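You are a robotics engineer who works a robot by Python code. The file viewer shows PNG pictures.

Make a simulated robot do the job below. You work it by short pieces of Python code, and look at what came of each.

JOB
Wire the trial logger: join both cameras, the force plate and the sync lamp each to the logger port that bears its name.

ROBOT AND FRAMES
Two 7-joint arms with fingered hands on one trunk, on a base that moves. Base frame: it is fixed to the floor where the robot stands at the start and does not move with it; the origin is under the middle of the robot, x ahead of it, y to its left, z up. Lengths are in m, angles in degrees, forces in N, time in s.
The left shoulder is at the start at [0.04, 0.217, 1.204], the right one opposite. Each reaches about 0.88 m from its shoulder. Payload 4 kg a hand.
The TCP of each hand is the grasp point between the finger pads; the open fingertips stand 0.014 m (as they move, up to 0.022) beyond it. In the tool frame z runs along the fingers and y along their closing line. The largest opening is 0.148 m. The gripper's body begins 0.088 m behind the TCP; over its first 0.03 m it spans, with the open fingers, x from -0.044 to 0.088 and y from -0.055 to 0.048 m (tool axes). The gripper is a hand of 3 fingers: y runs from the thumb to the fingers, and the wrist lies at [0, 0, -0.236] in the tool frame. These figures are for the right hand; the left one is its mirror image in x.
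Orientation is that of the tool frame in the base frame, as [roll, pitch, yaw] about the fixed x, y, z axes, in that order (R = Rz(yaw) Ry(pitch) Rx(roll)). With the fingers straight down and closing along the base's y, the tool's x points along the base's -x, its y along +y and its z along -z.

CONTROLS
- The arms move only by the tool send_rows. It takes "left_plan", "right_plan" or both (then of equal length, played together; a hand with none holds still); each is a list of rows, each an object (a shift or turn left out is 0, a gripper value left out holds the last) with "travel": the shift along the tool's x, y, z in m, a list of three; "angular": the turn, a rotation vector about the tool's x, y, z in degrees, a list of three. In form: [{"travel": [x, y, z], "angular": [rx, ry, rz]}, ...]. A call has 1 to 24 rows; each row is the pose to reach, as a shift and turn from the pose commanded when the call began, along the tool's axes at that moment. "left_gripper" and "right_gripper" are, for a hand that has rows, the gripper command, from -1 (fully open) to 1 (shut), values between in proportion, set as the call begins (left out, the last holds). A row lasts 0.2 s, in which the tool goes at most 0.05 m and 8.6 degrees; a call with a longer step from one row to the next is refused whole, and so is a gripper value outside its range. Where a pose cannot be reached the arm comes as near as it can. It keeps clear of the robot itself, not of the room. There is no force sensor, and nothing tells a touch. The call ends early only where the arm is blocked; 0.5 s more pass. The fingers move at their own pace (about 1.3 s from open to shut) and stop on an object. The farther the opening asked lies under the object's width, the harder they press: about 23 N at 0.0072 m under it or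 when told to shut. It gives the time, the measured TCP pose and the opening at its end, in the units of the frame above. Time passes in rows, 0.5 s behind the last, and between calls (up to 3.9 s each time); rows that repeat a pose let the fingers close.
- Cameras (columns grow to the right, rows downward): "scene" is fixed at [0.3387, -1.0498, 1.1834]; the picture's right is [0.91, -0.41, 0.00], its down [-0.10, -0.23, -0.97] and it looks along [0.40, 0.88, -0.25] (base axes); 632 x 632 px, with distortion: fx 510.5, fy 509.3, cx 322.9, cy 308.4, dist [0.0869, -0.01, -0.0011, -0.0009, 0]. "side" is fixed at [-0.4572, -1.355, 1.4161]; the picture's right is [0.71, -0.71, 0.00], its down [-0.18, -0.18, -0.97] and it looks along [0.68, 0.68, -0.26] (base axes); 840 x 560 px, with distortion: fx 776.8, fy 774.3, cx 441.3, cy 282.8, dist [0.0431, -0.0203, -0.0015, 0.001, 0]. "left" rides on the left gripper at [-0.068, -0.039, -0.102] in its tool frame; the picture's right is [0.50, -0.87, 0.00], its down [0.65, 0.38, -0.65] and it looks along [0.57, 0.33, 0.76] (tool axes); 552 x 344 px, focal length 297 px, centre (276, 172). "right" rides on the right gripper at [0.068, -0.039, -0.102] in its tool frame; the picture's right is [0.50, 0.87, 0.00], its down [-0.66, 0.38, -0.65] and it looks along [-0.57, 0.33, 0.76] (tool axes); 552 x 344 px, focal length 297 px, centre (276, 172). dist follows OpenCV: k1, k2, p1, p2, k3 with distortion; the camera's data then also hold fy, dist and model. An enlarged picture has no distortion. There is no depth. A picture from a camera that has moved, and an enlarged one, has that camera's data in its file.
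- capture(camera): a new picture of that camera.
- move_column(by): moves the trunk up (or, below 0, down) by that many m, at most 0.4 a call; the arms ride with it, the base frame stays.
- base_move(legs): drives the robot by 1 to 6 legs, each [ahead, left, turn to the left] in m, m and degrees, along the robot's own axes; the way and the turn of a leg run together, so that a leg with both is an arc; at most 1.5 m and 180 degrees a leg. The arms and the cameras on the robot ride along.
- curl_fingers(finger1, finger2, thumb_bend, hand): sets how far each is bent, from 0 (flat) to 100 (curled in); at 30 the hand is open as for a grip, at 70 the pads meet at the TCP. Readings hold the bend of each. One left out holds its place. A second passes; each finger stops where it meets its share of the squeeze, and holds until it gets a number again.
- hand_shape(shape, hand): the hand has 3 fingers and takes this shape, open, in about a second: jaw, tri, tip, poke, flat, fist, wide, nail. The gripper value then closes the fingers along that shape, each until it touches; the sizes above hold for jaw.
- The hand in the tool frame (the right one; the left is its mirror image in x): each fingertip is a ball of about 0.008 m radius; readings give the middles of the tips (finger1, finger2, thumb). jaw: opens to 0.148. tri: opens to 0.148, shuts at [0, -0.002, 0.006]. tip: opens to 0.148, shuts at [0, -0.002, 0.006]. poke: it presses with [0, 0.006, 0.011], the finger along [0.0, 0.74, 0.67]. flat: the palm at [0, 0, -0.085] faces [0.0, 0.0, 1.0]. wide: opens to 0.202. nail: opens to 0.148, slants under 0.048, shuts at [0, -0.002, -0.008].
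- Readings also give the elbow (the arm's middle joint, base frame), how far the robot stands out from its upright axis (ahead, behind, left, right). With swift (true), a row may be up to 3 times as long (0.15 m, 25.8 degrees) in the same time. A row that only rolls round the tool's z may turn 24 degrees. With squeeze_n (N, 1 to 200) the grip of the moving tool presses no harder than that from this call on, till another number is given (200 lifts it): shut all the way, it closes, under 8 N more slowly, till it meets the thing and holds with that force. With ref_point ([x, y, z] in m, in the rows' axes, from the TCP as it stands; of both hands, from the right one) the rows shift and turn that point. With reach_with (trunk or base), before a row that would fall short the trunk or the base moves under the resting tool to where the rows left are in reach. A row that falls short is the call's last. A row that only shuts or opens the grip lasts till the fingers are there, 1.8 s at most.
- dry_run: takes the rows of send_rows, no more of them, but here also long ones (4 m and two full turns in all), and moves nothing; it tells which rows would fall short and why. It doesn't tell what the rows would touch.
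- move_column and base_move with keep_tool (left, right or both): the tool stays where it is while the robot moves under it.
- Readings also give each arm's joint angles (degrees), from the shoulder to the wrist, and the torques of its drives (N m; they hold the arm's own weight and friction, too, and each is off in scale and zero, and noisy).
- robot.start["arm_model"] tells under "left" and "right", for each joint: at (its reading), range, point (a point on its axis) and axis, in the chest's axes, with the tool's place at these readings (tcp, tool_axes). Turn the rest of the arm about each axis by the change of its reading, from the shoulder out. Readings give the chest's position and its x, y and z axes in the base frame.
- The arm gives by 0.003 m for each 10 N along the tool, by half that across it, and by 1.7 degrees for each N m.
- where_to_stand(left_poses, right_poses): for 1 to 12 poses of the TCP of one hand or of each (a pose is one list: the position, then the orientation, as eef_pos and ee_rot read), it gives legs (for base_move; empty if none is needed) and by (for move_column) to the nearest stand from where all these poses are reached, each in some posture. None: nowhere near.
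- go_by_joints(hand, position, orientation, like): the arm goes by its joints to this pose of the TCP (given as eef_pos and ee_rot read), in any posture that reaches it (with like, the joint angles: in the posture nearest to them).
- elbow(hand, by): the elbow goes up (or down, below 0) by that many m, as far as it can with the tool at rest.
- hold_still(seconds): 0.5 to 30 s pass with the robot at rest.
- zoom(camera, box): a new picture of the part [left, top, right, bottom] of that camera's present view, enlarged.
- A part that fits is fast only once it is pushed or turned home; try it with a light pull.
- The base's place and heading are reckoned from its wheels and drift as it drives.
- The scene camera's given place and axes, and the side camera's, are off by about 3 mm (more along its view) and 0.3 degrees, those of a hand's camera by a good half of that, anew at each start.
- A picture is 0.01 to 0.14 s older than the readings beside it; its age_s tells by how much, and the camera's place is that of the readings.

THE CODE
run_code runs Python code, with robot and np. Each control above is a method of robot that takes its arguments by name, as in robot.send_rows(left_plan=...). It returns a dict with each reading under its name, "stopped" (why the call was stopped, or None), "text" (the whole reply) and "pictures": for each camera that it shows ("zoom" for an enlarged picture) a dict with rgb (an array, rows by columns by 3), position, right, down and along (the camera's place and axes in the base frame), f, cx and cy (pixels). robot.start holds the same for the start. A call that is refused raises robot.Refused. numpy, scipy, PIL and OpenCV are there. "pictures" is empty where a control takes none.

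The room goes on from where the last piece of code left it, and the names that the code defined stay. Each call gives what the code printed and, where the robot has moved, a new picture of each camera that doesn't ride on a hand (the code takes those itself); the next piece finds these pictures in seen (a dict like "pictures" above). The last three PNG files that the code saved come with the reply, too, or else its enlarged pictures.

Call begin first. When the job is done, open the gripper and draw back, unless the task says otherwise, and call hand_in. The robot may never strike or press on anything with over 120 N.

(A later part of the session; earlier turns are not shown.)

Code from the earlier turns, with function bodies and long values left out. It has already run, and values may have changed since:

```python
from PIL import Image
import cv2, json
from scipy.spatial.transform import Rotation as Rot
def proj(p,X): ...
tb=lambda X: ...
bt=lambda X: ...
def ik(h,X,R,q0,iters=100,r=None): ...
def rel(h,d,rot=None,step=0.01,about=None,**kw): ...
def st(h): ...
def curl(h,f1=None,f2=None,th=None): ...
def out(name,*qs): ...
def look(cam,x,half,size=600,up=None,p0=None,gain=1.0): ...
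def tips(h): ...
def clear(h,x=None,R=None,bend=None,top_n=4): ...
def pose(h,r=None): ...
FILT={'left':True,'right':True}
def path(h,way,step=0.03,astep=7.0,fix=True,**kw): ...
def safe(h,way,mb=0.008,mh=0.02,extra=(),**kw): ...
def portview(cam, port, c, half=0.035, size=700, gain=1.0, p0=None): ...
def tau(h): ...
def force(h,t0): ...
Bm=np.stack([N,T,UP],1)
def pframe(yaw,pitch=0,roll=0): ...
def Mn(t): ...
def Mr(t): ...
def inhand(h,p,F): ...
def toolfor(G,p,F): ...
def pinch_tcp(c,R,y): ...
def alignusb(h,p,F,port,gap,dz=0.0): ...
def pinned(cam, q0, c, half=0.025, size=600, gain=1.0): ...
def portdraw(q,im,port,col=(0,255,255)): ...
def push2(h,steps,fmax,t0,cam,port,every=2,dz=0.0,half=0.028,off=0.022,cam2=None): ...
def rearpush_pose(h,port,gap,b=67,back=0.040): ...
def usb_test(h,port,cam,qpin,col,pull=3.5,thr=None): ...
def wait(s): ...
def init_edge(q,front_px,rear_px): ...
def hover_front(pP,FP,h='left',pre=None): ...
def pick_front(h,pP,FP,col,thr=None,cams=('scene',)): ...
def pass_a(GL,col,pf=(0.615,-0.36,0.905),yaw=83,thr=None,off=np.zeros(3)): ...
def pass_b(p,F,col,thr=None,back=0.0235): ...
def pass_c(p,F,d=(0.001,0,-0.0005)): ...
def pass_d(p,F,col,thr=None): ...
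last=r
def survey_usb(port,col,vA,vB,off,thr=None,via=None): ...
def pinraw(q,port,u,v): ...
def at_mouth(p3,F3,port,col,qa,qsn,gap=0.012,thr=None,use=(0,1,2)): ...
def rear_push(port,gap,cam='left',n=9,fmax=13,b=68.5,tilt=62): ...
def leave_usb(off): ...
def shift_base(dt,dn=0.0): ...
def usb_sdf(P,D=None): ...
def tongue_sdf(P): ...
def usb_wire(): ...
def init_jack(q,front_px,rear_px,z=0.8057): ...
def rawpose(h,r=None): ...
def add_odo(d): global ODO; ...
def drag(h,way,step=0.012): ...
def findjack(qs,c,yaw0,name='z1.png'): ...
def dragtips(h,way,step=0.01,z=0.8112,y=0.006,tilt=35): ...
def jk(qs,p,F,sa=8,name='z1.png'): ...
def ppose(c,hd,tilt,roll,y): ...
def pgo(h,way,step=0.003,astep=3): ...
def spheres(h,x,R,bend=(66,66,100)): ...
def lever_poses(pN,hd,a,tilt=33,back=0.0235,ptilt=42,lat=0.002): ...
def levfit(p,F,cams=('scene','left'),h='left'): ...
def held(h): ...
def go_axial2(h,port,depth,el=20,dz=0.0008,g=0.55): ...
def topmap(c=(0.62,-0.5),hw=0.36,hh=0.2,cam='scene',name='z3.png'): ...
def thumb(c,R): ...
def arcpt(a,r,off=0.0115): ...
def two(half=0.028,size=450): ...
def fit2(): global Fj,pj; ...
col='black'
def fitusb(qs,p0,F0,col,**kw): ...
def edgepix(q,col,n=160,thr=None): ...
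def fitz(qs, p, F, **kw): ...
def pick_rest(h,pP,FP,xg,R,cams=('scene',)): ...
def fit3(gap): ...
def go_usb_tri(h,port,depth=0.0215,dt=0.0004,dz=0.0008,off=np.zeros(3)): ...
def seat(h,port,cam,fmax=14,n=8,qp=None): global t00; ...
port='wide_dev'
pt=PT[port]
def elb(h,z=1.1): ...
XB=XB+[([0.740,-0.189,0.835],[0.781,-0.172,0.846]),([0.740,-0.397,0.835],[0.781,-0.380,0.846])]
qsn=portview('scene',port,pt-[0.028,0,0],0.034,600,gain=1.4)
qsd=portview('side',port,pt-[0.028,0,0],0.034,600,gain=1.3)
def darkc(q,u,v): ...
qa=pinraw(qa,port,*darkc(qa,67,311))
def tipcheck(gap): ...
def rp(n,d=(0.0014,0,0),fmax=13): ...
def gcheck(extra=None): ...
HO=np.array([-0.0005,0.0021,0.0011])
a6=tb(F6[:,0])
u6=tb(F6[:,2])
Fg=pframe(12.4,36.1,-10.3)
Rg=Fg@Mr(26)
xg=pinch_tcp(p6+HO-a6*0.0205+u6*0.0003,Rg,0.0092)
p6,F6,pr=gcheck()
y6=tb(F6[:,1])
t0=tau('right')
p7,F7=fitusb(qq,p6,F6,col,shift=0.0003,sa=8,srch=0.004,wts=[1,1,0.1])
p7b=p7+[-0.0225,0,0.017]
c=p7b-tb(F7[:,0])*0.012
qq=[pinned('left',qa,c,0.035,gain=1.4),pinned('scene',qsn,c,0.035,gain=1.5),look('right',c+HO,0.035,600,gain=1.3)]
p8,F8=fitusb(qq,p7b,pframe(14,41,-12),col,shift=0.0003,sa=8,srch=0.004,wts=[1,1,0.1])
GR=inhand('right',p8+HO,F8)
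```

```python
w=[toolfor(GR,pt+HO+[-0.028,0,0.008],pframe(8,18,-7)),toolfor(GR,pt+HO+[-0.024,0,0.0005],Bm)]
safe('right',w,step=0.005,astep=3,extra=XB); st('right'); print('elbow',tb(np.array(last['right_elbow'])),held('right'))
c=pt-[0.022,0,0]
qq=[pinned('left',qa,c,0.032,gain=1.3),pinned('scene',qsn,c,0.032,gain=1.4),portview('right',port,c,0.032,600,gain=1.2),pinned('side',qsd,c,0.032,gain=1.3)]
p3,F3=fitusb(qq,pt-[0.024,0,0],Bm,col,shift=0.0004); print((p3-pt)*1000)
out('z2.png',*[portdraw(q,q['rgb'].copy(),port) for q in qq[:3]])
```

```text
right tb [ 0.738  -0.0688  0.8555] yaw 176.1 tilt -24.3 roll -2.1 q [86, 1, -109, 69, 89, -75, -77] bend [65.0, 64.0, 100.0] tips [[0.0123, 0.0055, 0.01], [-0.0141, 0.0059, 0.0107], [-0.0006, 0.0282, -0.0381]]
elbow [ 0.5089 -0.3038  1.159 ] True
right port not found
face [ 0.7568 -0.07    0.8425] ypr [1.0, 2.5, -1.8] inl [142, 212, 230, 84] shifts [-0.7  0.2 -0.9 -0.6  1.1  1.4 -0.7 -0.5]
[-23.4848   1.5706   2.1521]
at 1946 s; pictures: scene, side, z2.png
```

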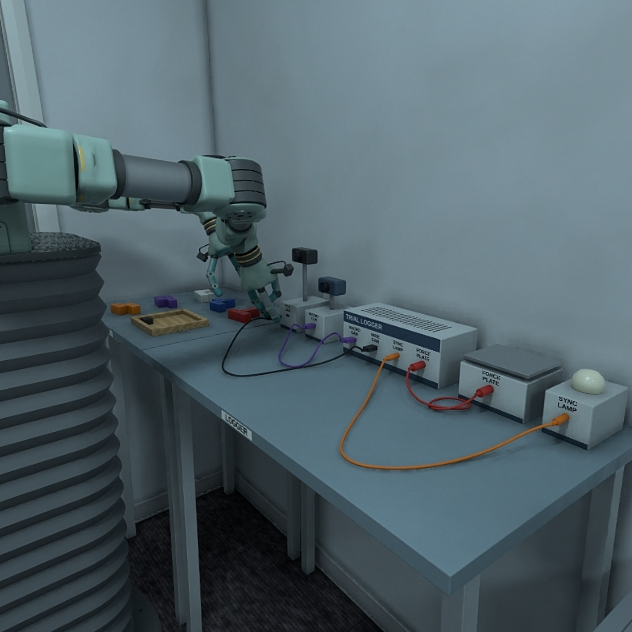

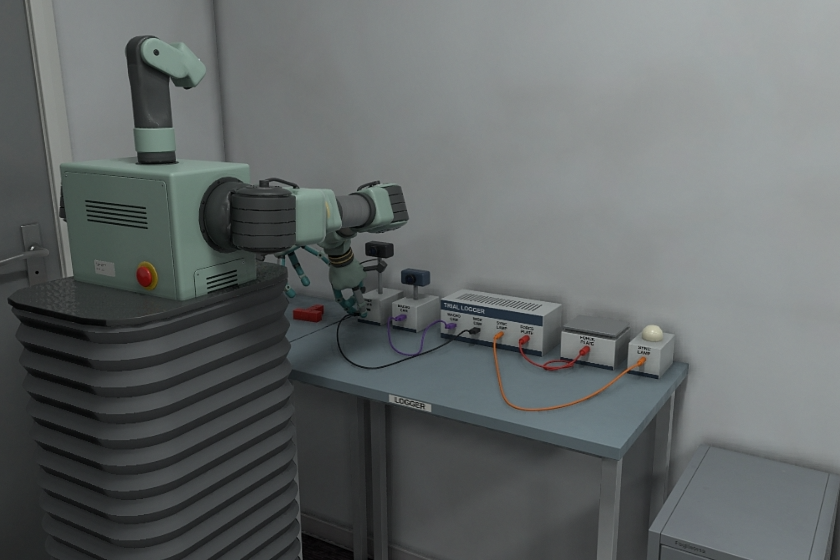

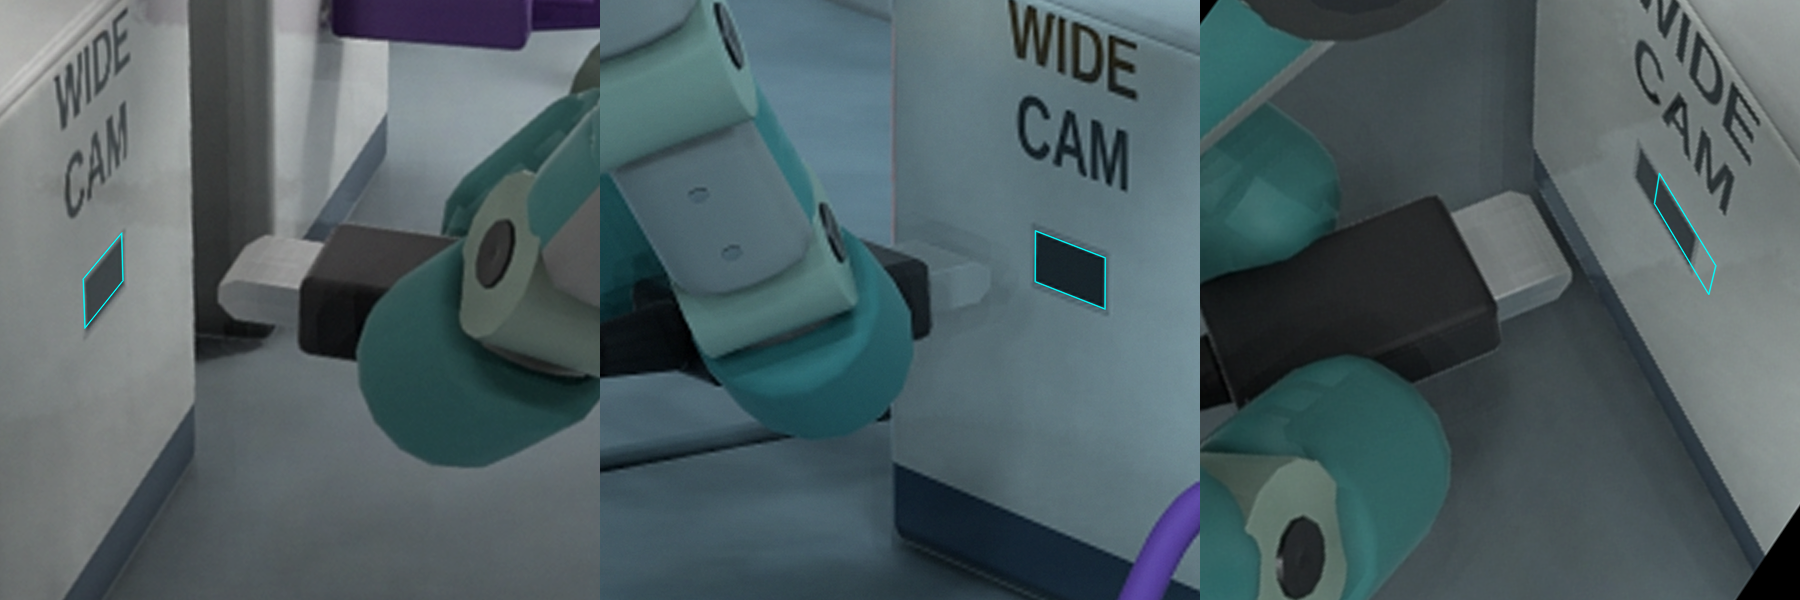

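```python
def darkc2(q,u,v):
    g=cv2.GaussianBlur(q['rgb'].astype(np.float32),(0,0),1).mean(2); u=int(u);v=int(v)
    sub=g[v-14:v+15,u-14:u+15]; sub=cv2.blur(sub,(7,7)); dv,du=np.unravel_index(sub.argmin(),sub.shape); u+=du-14; v+=dv-14
    ci=g[v-1:v+2,u-1:u+2].mean(); bg=np.percentile(g[v-30:v+30,u-30:u+30],80)
    n_,lab=cv2.connectedComponents((g<(ci+bg)/2).astype(np.uint8)); vv,uu=np.nonzero(lab==lab[v,u]); print(len(uu),uu.mean()+.5,vv.mean()+.5); return uu.mean()+.5,vv.mean()+.5
qr=qq[2]; uv=darkc2(qr,466,205); qq[2]=pinraw(qr,port,*uv); SH=tb(qq[2]['position']-qr['position'])
p3,F3=fitusb(qq,p3,F3,col,shift=0.0004); print((p3-pt)*1000)
im=np.array(Image.open('z1.png')); Image.fromarray(im[:,:1800]).save('z3.png')
alignusb('right',p3,F3,port,0.0135,dz=0.0003)
c=pt-[0.012,0,0]; qr=look('right',c,0.028,600,gain=1.2); uv=darkc2(qr,*proj(qr,bt(pt-SH))[0]); qr2=pinraw(qr,port,*uv)
qq=[pinned('left',qa,c,gain=1.3),pinned('scene',qsn,c,gain=1.4),qr2]
p4,F4=fitusb(qq,pt-[0.0135,0,0],Bm,col,shift=0.0003,srch=0.0024); print((p4-pt)*1000)
out('z2.png',*[portdraw(q,q['rgb'].copy(),port) for q in qq]); print(clear('right'))
```

```text
2211 465.5705563093623 207.2209407507915
pin shift [ 0.887  -3.0794 -1.4922]
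face [ 0.7566 -0.0716  0.8423] ypr [0.9, 2.7, -1.7] inl [142, 224, 236, 90] shifts [-0.2 -0.2 -0.2  0.1 -0.4 -0.1  0.1  0. ]
[-23.6261  -0.0139   1.9741]
2149 405.9690553745928 238.1281991624011
pin shift [ 0.5404 -2.475  -1.4164]
face [ 0.7667 -0.0715  0.8412] ypr [-0.7, -0.4, -0.1] inl [120, 129, 168] shifts [-0.3 -0.2  0.   0.2 -0.1 -0. ]
[-13.5938   0.076    0.907 ]
[(('th2', 'wide'), np.float64(22.6)), (('th1', 'wide'), np.float64(26.9)), (('th2', 'widecam'), np.float64(27.2)), (('f20', 'wide'), np.float64(28.2))]
at 1947 s; pictures: scene, side, z3.png, z1.png, z2.png
```

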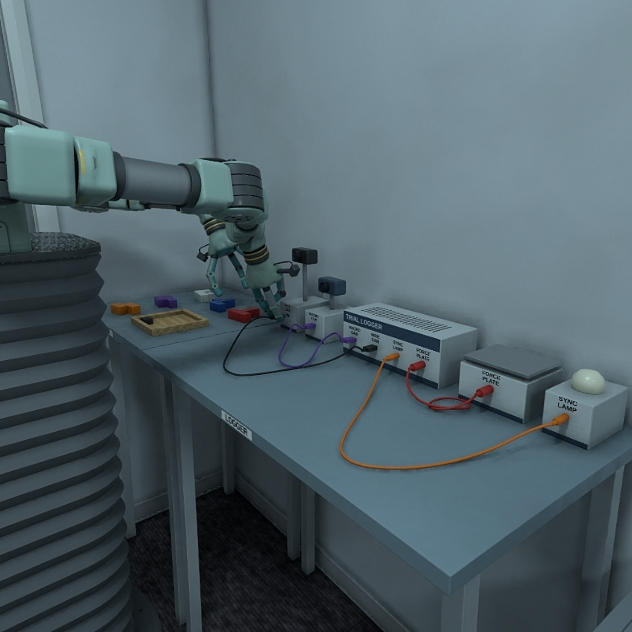

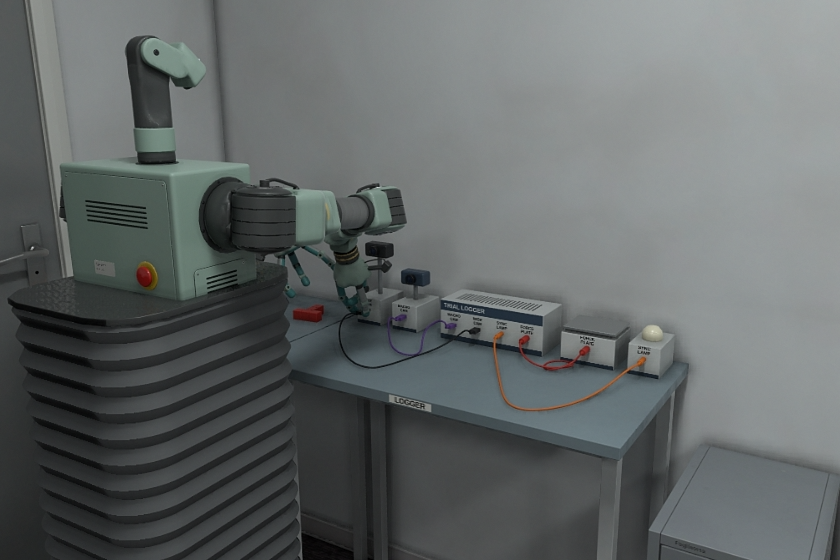

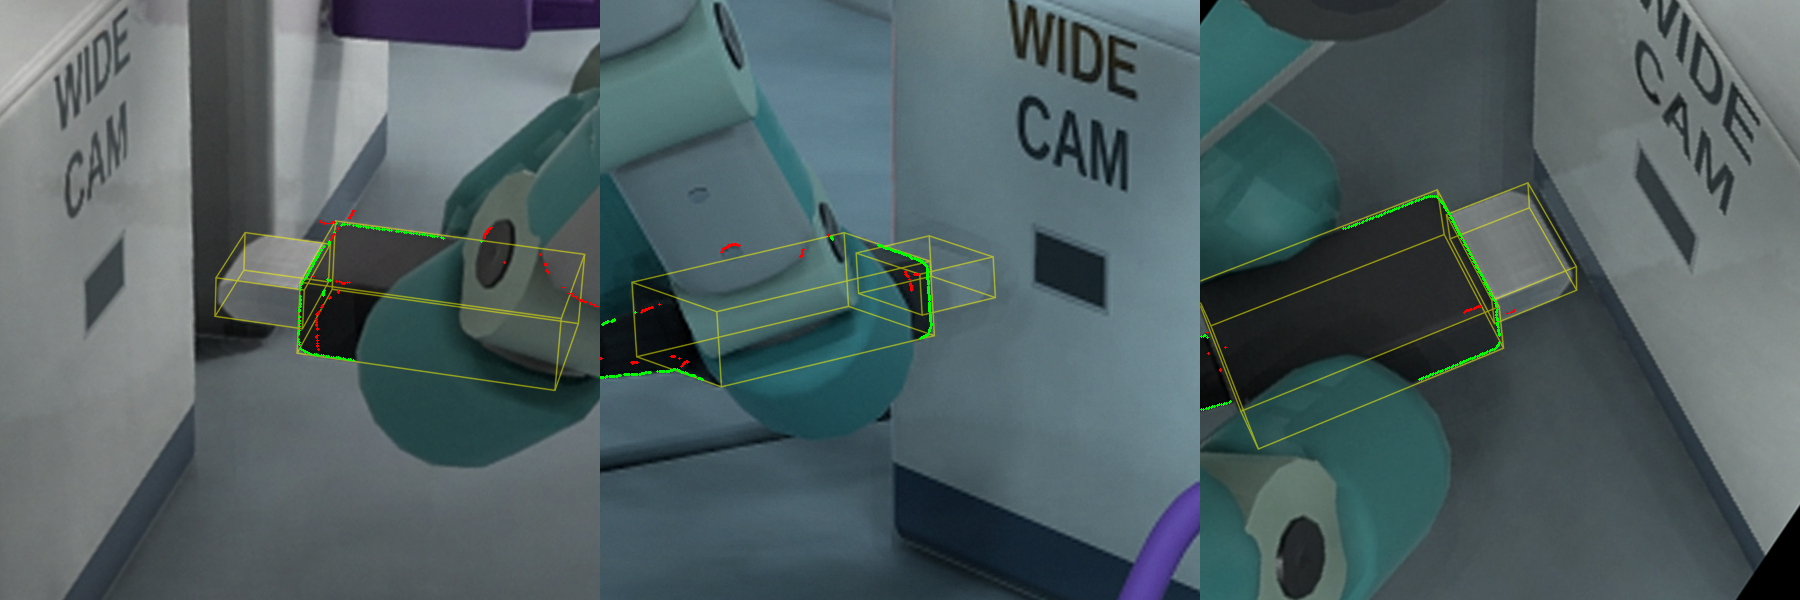

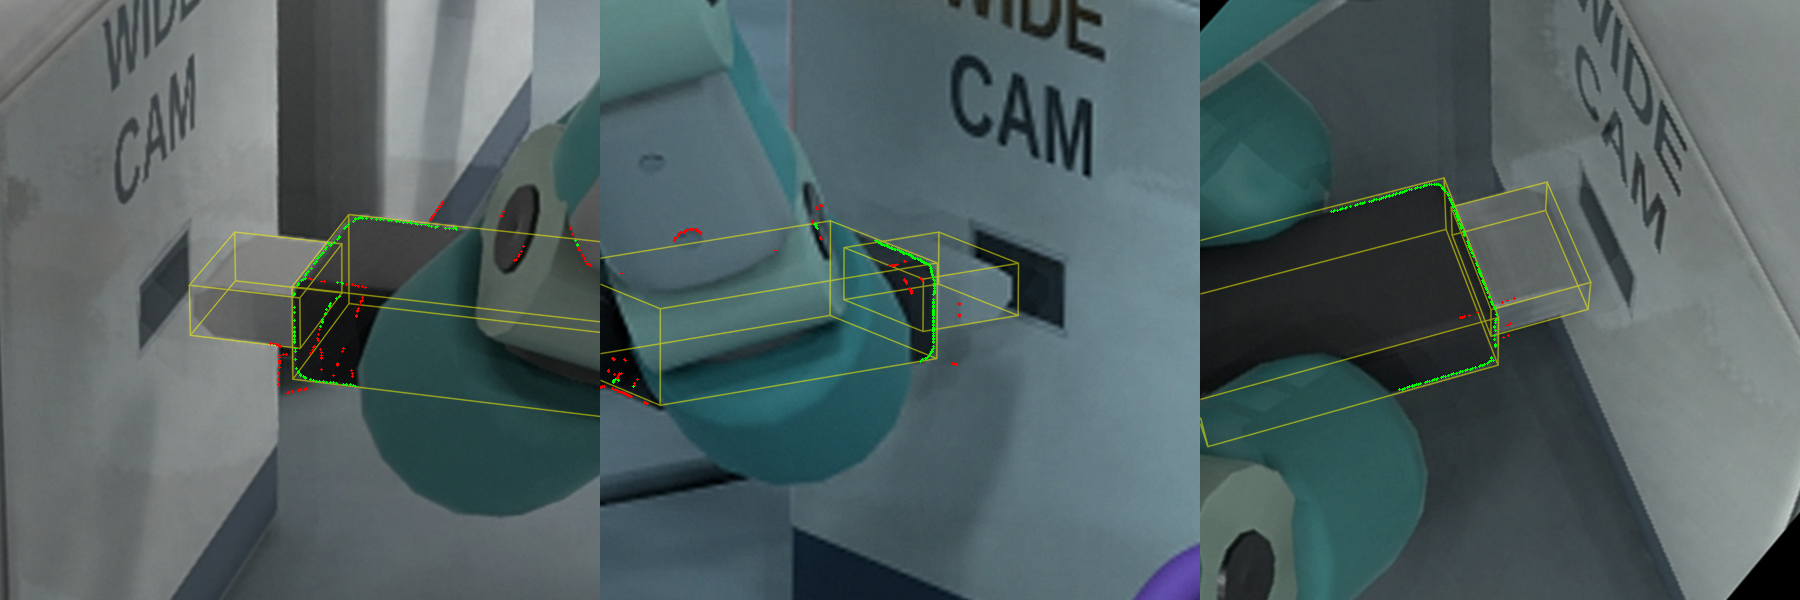

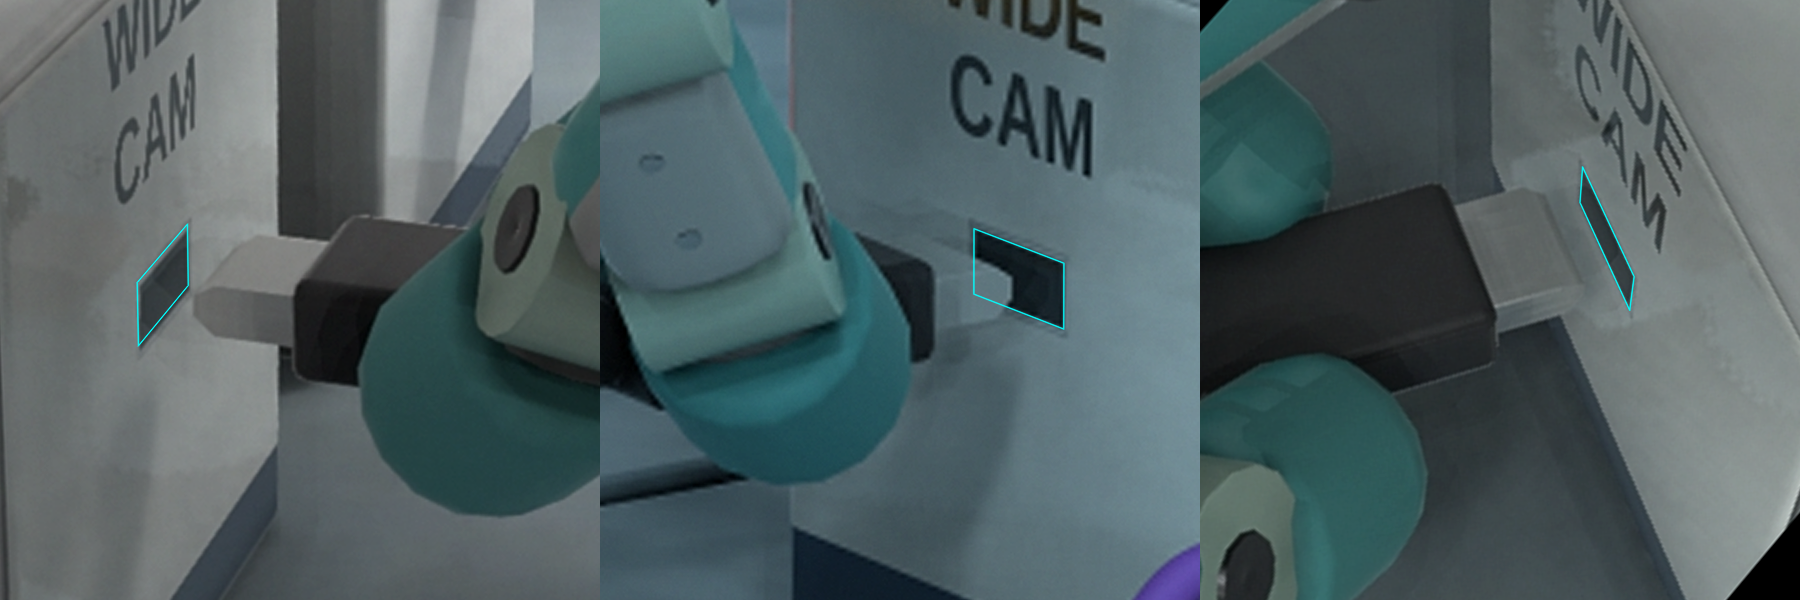

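```python
rel('right',[0.003,0,-0.0006],step=0.004); t0=tau('right')
push2('right',[0.0013]*8,8.5,t0,'left',port,cam2='right',dz=0.0,half=0.022,off=0.014)
```

```text
0 [-0.4  0.1  1. ] [[-29.4, 1.7], [-28.5, 1.6], [-67.4, 38.9]] 0.7537 0.7531
1 [-0.4  0.7 -0. ] [[-28.1, 1.7], [-27.2, 1.6], [-66.1, 38.9]] 0.7543 0.7544
2 [-2.   0.1  0.3] [[-26.7, 1.0], [-25.9, 1.6], [-64.8, 38.9]] 0.7558 0.7557
3 [-2.4  0.3 -0.3] [[-25.4, 1.0], [-24.6, 1.6], [-63.5, 38.9]] 0.7557 0.757
4 [-3.8  0.7 -0.4] [[-26.0, 0.7], [-23.9, 1.6], [-62.2, 38.9]] 0.759 0.7583
5 [-3.8  0.8 -0.8] [[-24.7, 0.7], [-22.6, 1.6], [-60.9, 38.9]] 0.7594 0.7596
6 [-5.6  0.   1. ] [[-23.8, 0.8], [-22.1, 1.5], [-59.6, 38.9]] 0.7594 0.7609
7 [-4.3  0.7 -1. ] [[-22.5, 0.8], [-20.8, 1.5], [-58.3, 38.9]] 0.762 0.7622
at 1953 s; pictures: scene, side, z1.png
```

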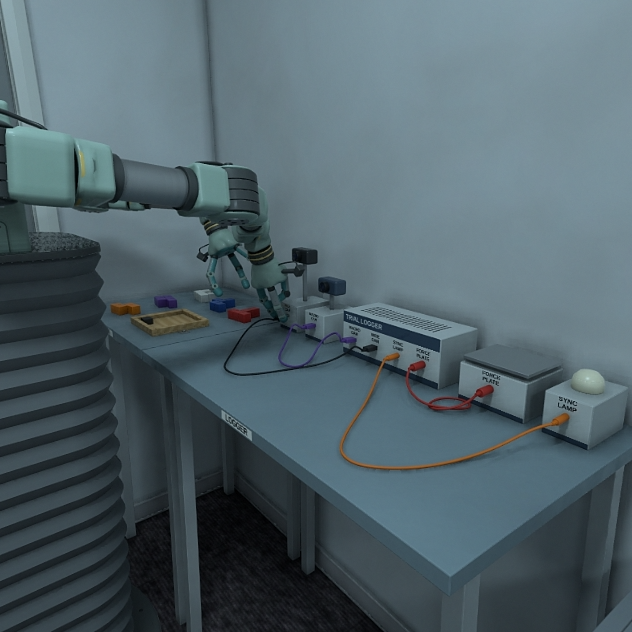

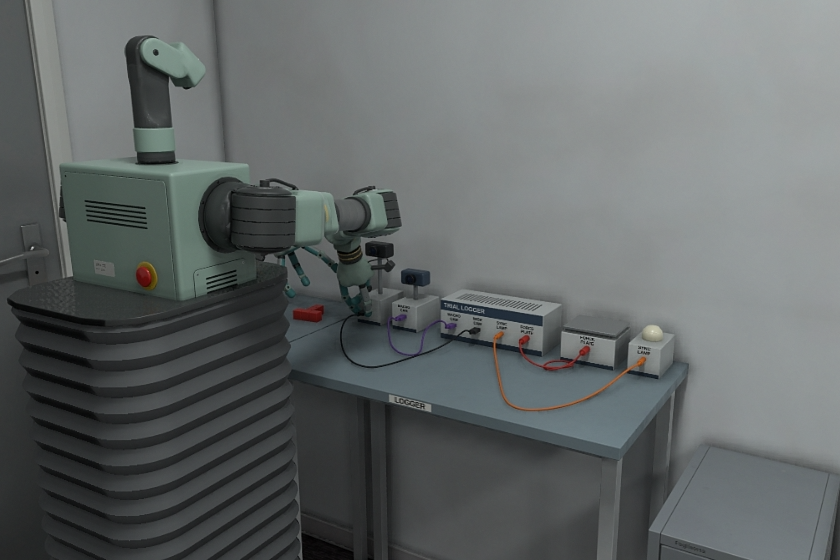

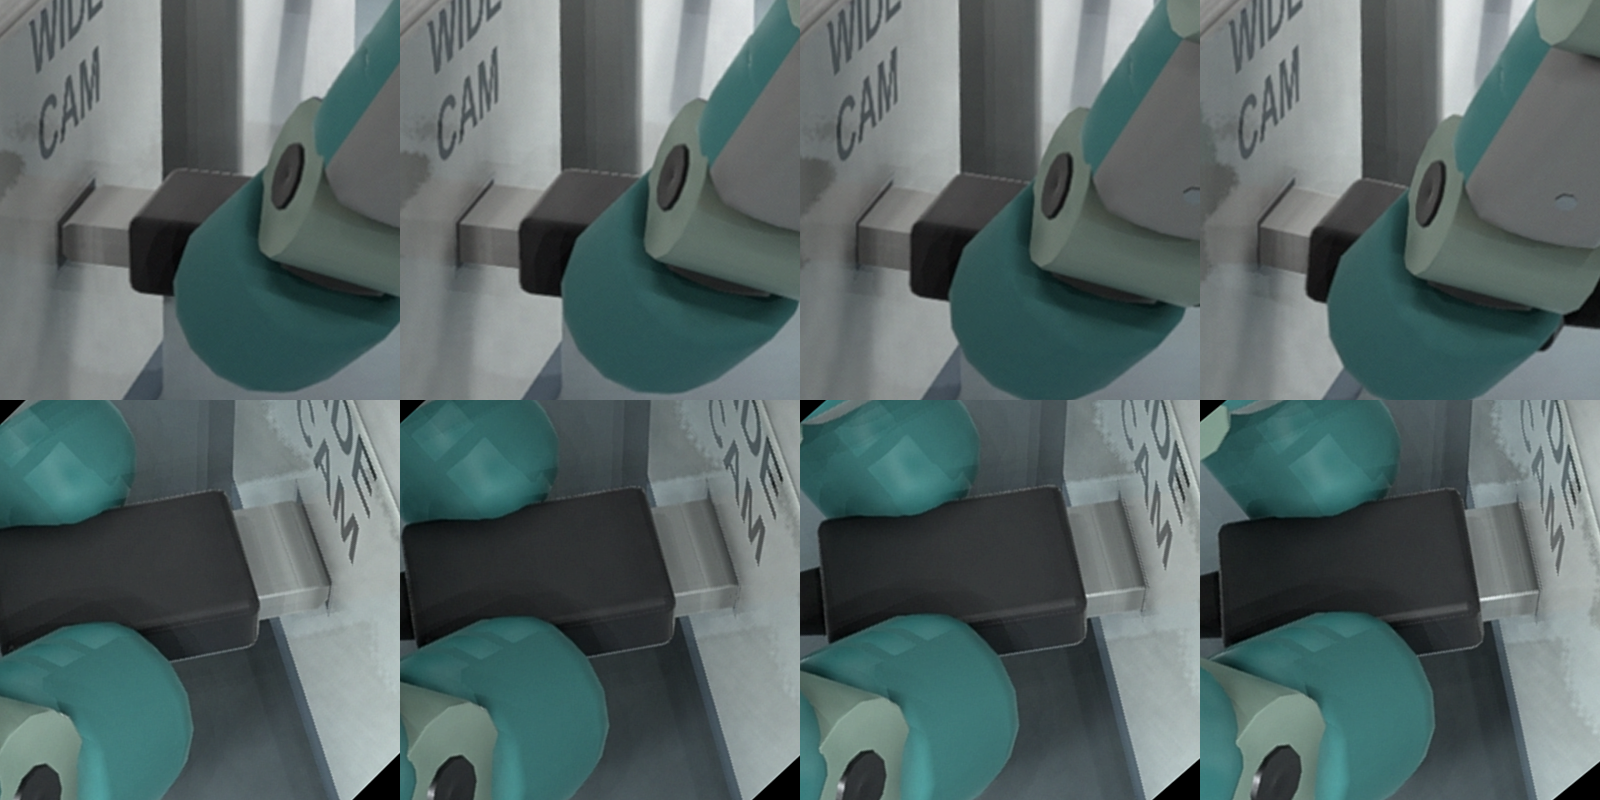

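```python
def fit4(p0,F0,sa=6):
    c=pt-[0.016,0,0]; qq=[pinned('left',qa,c,0.028,gain=1.3),pinned('scene',qsn,c,0.028,gain=1.4),look('right',c+HO,0.028,600,gain=1.3)]
    p,F=fitusb(qq,p0,F0,col,shift=0.0003,srch=0.004,wts=[1,1,0.1],sa=sa); print('face rel',((p-pt)*1000).round(1),'tips',((bt(tips('right')[:2])-bt(p+HO))@F*1000).round(1).tolist()); return p,F
p5,F5=fit4(pt+[-0.0055,0,-0.0008],pframe(0,8,0)); print(tb(rawpose('right')[0])-tb(pose('right')[0]),np.degrees(Rot.from_matrix(rawpose('right')[1]@pose('right')[1].T).as_rotvec()),last['right_fingertips'])
```

```text
face [ 0.7776 -0.0736  0.8395] ypr [-1.6, 6.5, 0.6] inl [74, 134, 119] shifts [-0.7 -1.  -0.8  0.9  3.3  4.8]
face rel [-2.6 -2.1 -0.8] tips [[-18.9, -9.9, 2.8], [-18.0, 18.0, 3.0]]
[-0.0001  0.0005 -0.0006] [-0.1921  0.2754  0.113 ] [[0.0131, 0.0078, 0.01], [-0.0148, 0.0084, 0.011], [-0.0006, 0.0282, -0.0381]]
at 1953 s; pictures: z1.png
```

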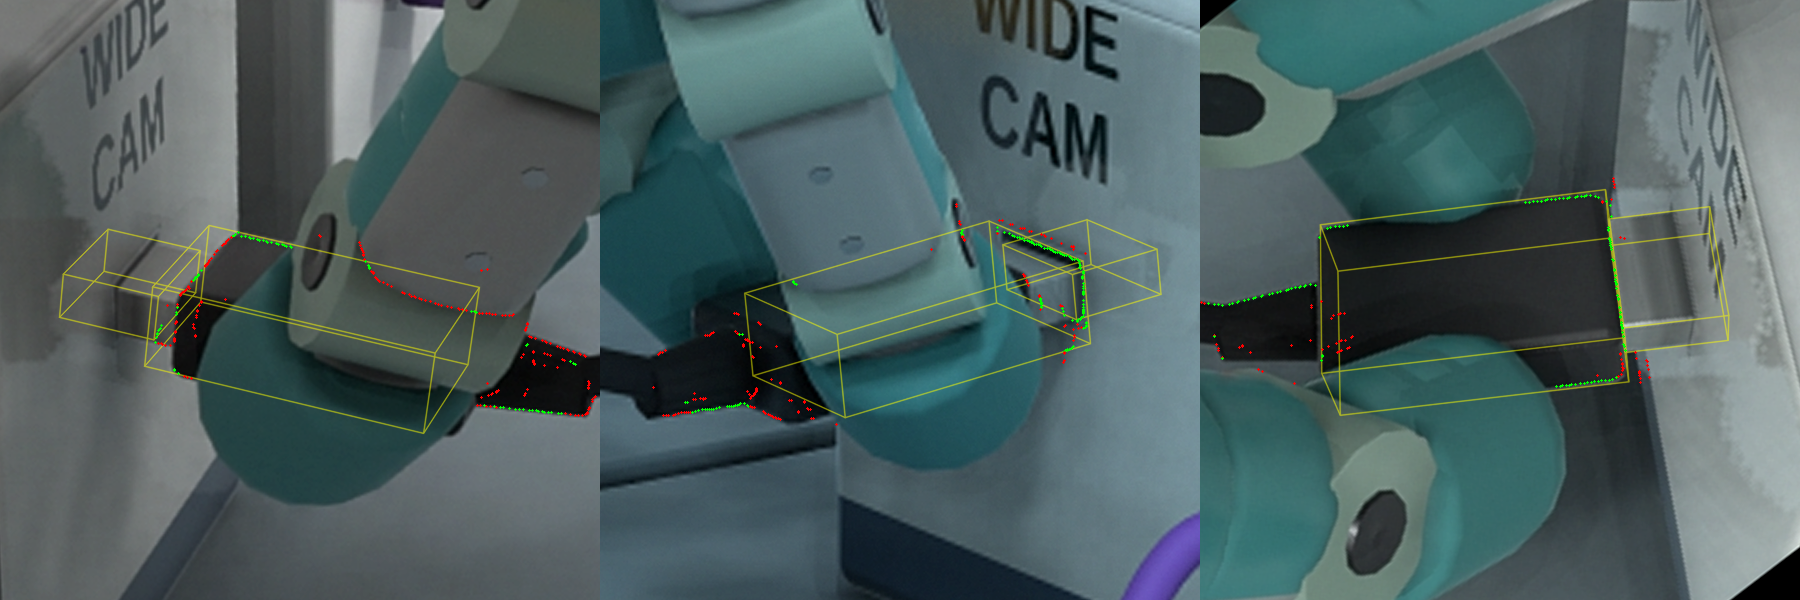

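```python
def two4(): return np.vstack([pinned('left',qa,pt-[0.022,0,0],0.03,400,gain=1.4)['rgb'],pinned('scene',qsn,pt-[0.022,0,0],0.03,400,gain=1.5)['rgb']])
rel('right',[0,0,0.0018]); print(force('right',t0)); ims=[two4()]
for k in range(2):
    cc=tips('right')[:2].mean(0); rel('right',[0,0,0],rot=[0,-6,0],about=cc,step=0.002); print(k,((tips('right')[:2]-pt-HO)*1000).round(1).tolist(),(tb(rawpose('right')[0])-tb(pose('right')[0])).round(4)); ims.append(two4())
out('z1.png',*ims)
```

```text
[-3.2  1.3 -2. ]
0 [[-21.7, -12.3, 1.8], [-20.3, 16.4, 2.2]] [-0.0001 -0.0011  0.0003]
1 [[-21.1, -11.2, 2.0], [-20.4, 16.4, 2.3]] [-0.0004  0.0005 -0.0014]
at 1955 s; pictures: scene, side, z1.png
```

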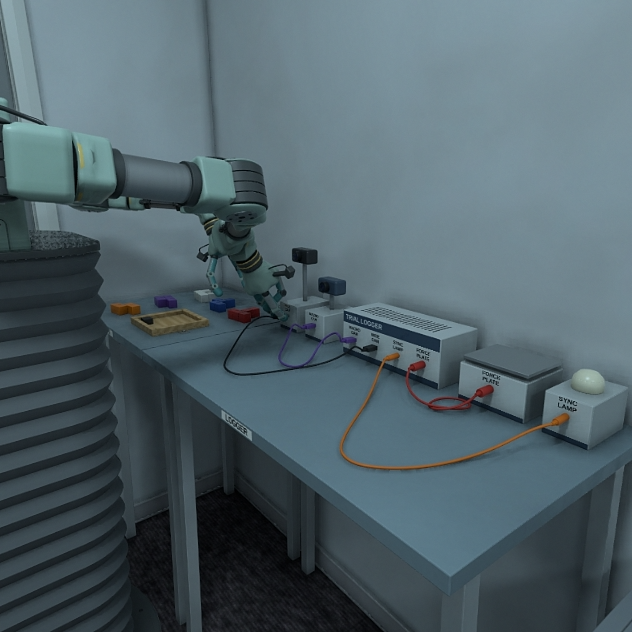

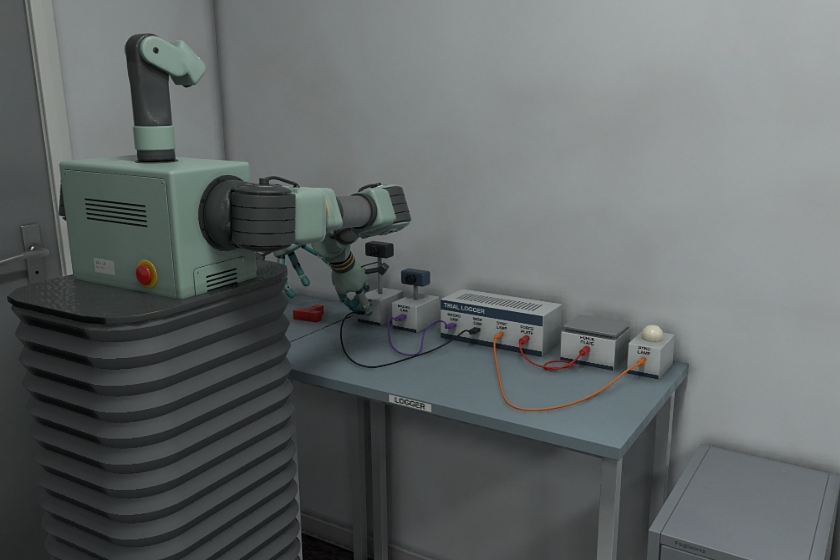

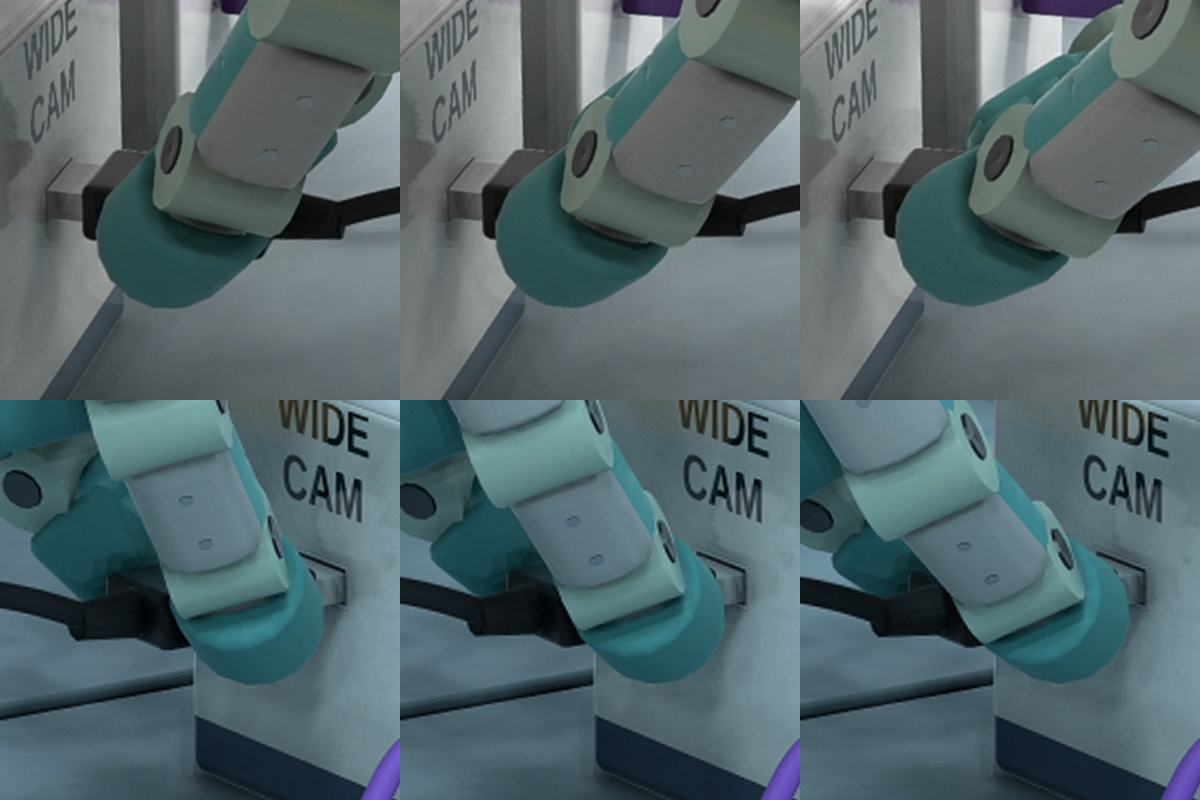

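```python
ims=[]
for k in range(4):
    cc=tips('right')[:2].mean(0); rel('right',[0,0,0],rot=[0,-6,0],about=cc,step=0.002); print(k,((tips('right')[:2]-pt-HO)*1000).round(1).tolist(),(tb(rawpose('right')[0])-tb(pose('right')[0])).round(4)); ims.append(two4())
out('z1.png',*ims); st('right'); print(tb(np.array(last['right_elbow'])))
```

```text
0 [[-20.2, -11.3, 2.3], [-20.4, 16.4, 2.4]] [ 0.0004 -0.0009 -0.0012]
1 [[-20.2, -11.3, 2.3], [-20.4, 16.4, 2.3]] [-0.0007 -0.0022  0.    ]
2 [[-20.2, -11.3, 2.3], [-20.4, 16.4, 2.3]] [ 0.0015 -0.0004 -0.0006]
3 [[-20.2, -11.3, 2.3], [-19.9, 16.0, 2.6]] [-0.0008 -0.0009 -0.0003]
right tb [ 0.7543 -0.0689  0.8553] yaw 170.8 tilt -57.2 roll -5.2 q [81, 3, -118, 84, 44, -84, -37] bend [65.0, 63.0, 100.0] tips [[0.0127, 0.0059, 0.0102], [-0.0145, 0.0079, 0.0112], [-0.0003, 0.0278, -0.0374]]
[ 0.5025 -0.3131  1.1229]
at 1959 s; pictures: scene, side, z1.png
```

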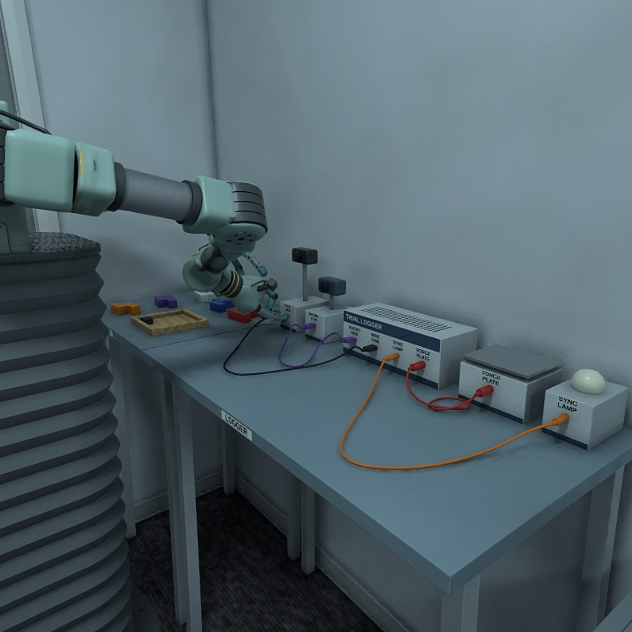

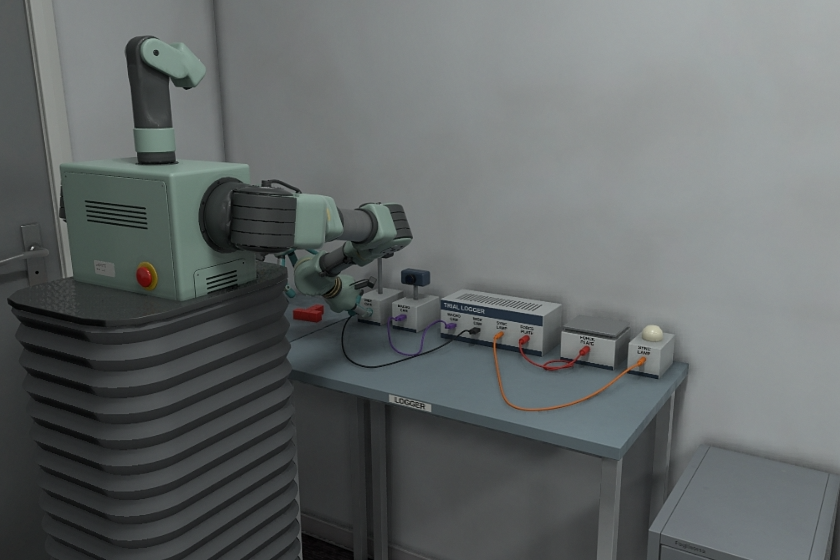

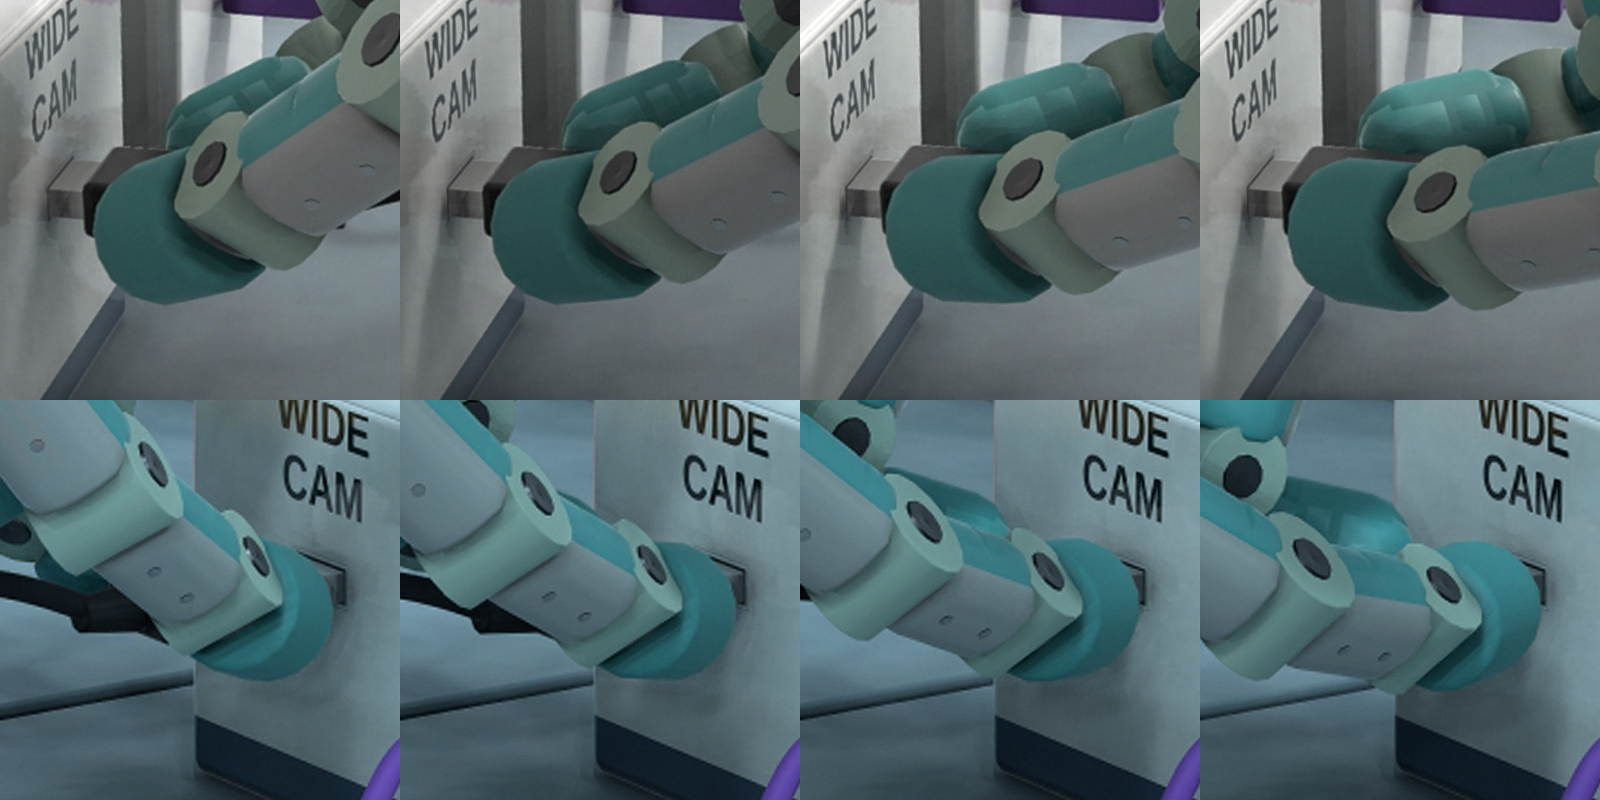

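```python
t0=tau('right')
push2('right',[0.0012]*4,8.5,t0,'left',port,cam2='right',every=1,dz=0.00005,half=0.022,off=0.014)
```

```text
0 [-3.8 -0.3  1.5] [[-19.5, 3.5], [-19.2, 3.8], [-73.1, 11.6]] 0.7536 0.7555
1 [-3.9 -0.9  0.9] [[-18.3, 3.5], [-18.9, 2.5], [-71.1, 11.8]] 0.7541 0.7567
2 [-4.9 -0.6  0.8] [[-17.1, 3.6], [-17.7, 2.6], [-69.6, 12.4]] 0.7557 0.7579
3 [-7.1 -0.5  2.1] [[-15.9, 3.6], [-16.5, 2.6], [-69.9, 11.4]] 0.7565 0.7591
at 1961 s; pictures: scene, side, z1.png
```

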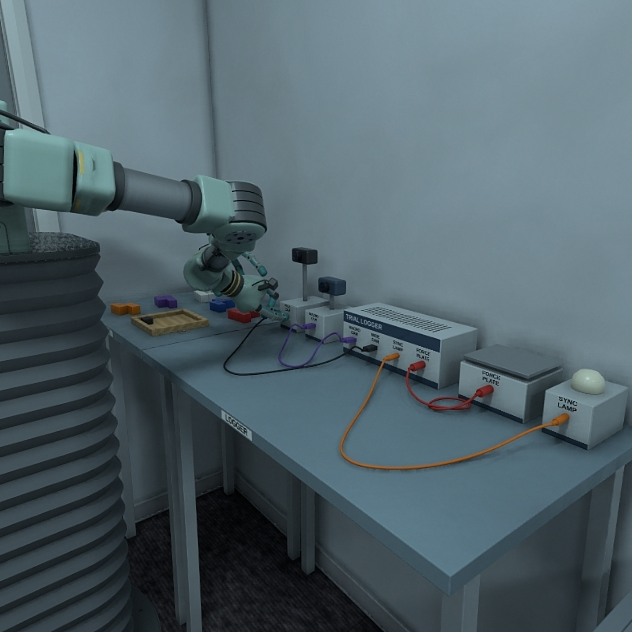

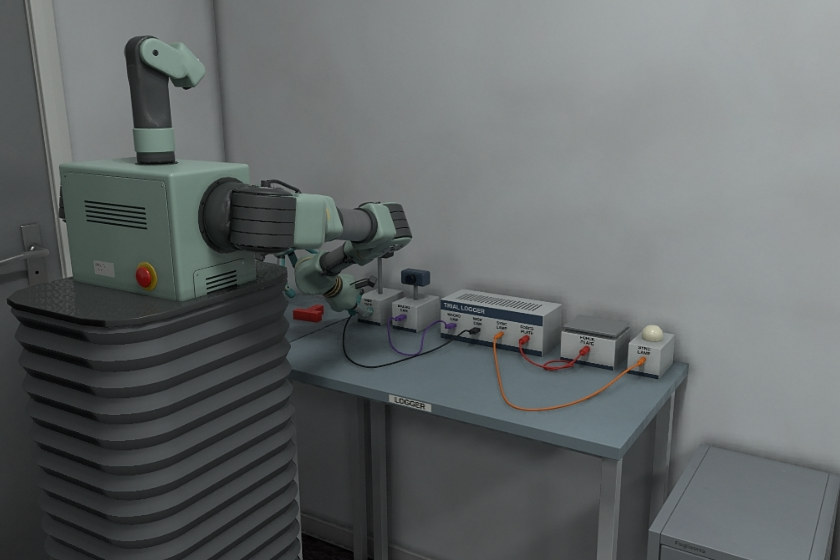

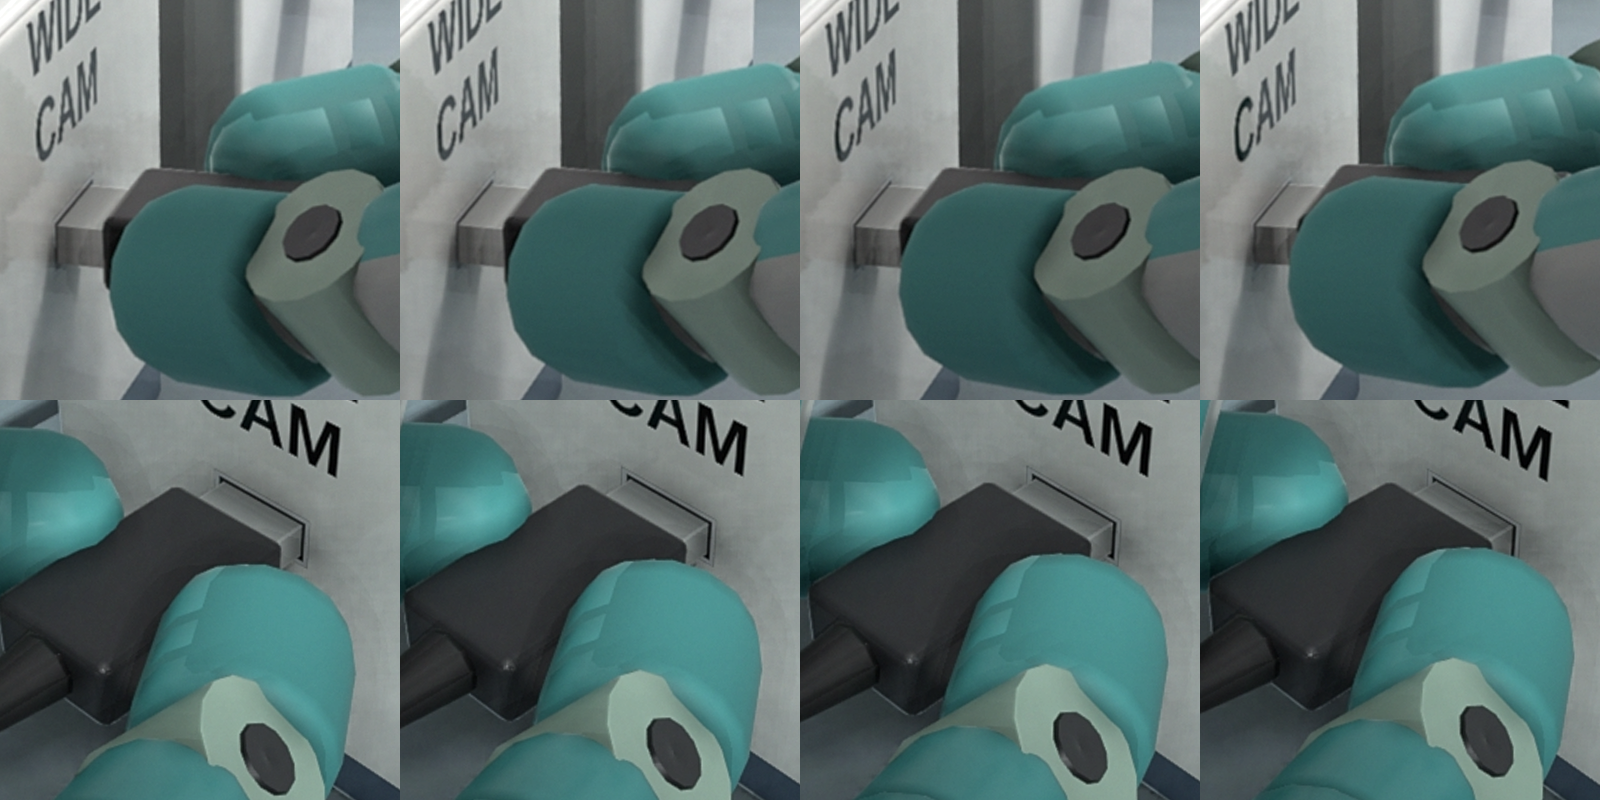

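```python
rel('right',[0.0012,0,-0.0004]); print(force('right',t0),tb(rawpose('right')[0])[0],tb(pose('right')[0])[0]); im0=two4()
rel('right',[-0.0015,0,0]); print(force('right',t0)); curl('right',61,61); wait(0.4); im1=two4()
rel('right',[-0.012,0,-0.001],step=0.003); out('z2.png',im0,im1,two4())
p5,F5=fit3(0.0045)
```

```text
[-8.9 -0.7  3.1] 0.7569577035199336 0.7603120122945943
[-4.   0.2  0.8]
face [ 0.7763 -0.0704  0.8399] ypr [0.9, 3.2, -1.5] inl [118, 155, 214] shifts [ 0.6  0.2  0.5 -0.5  0.7  2.8]
gap [ 3.9 -1.2  0.4]
at 1968 s; pictures: scene, side, z2.png, z1.png
```

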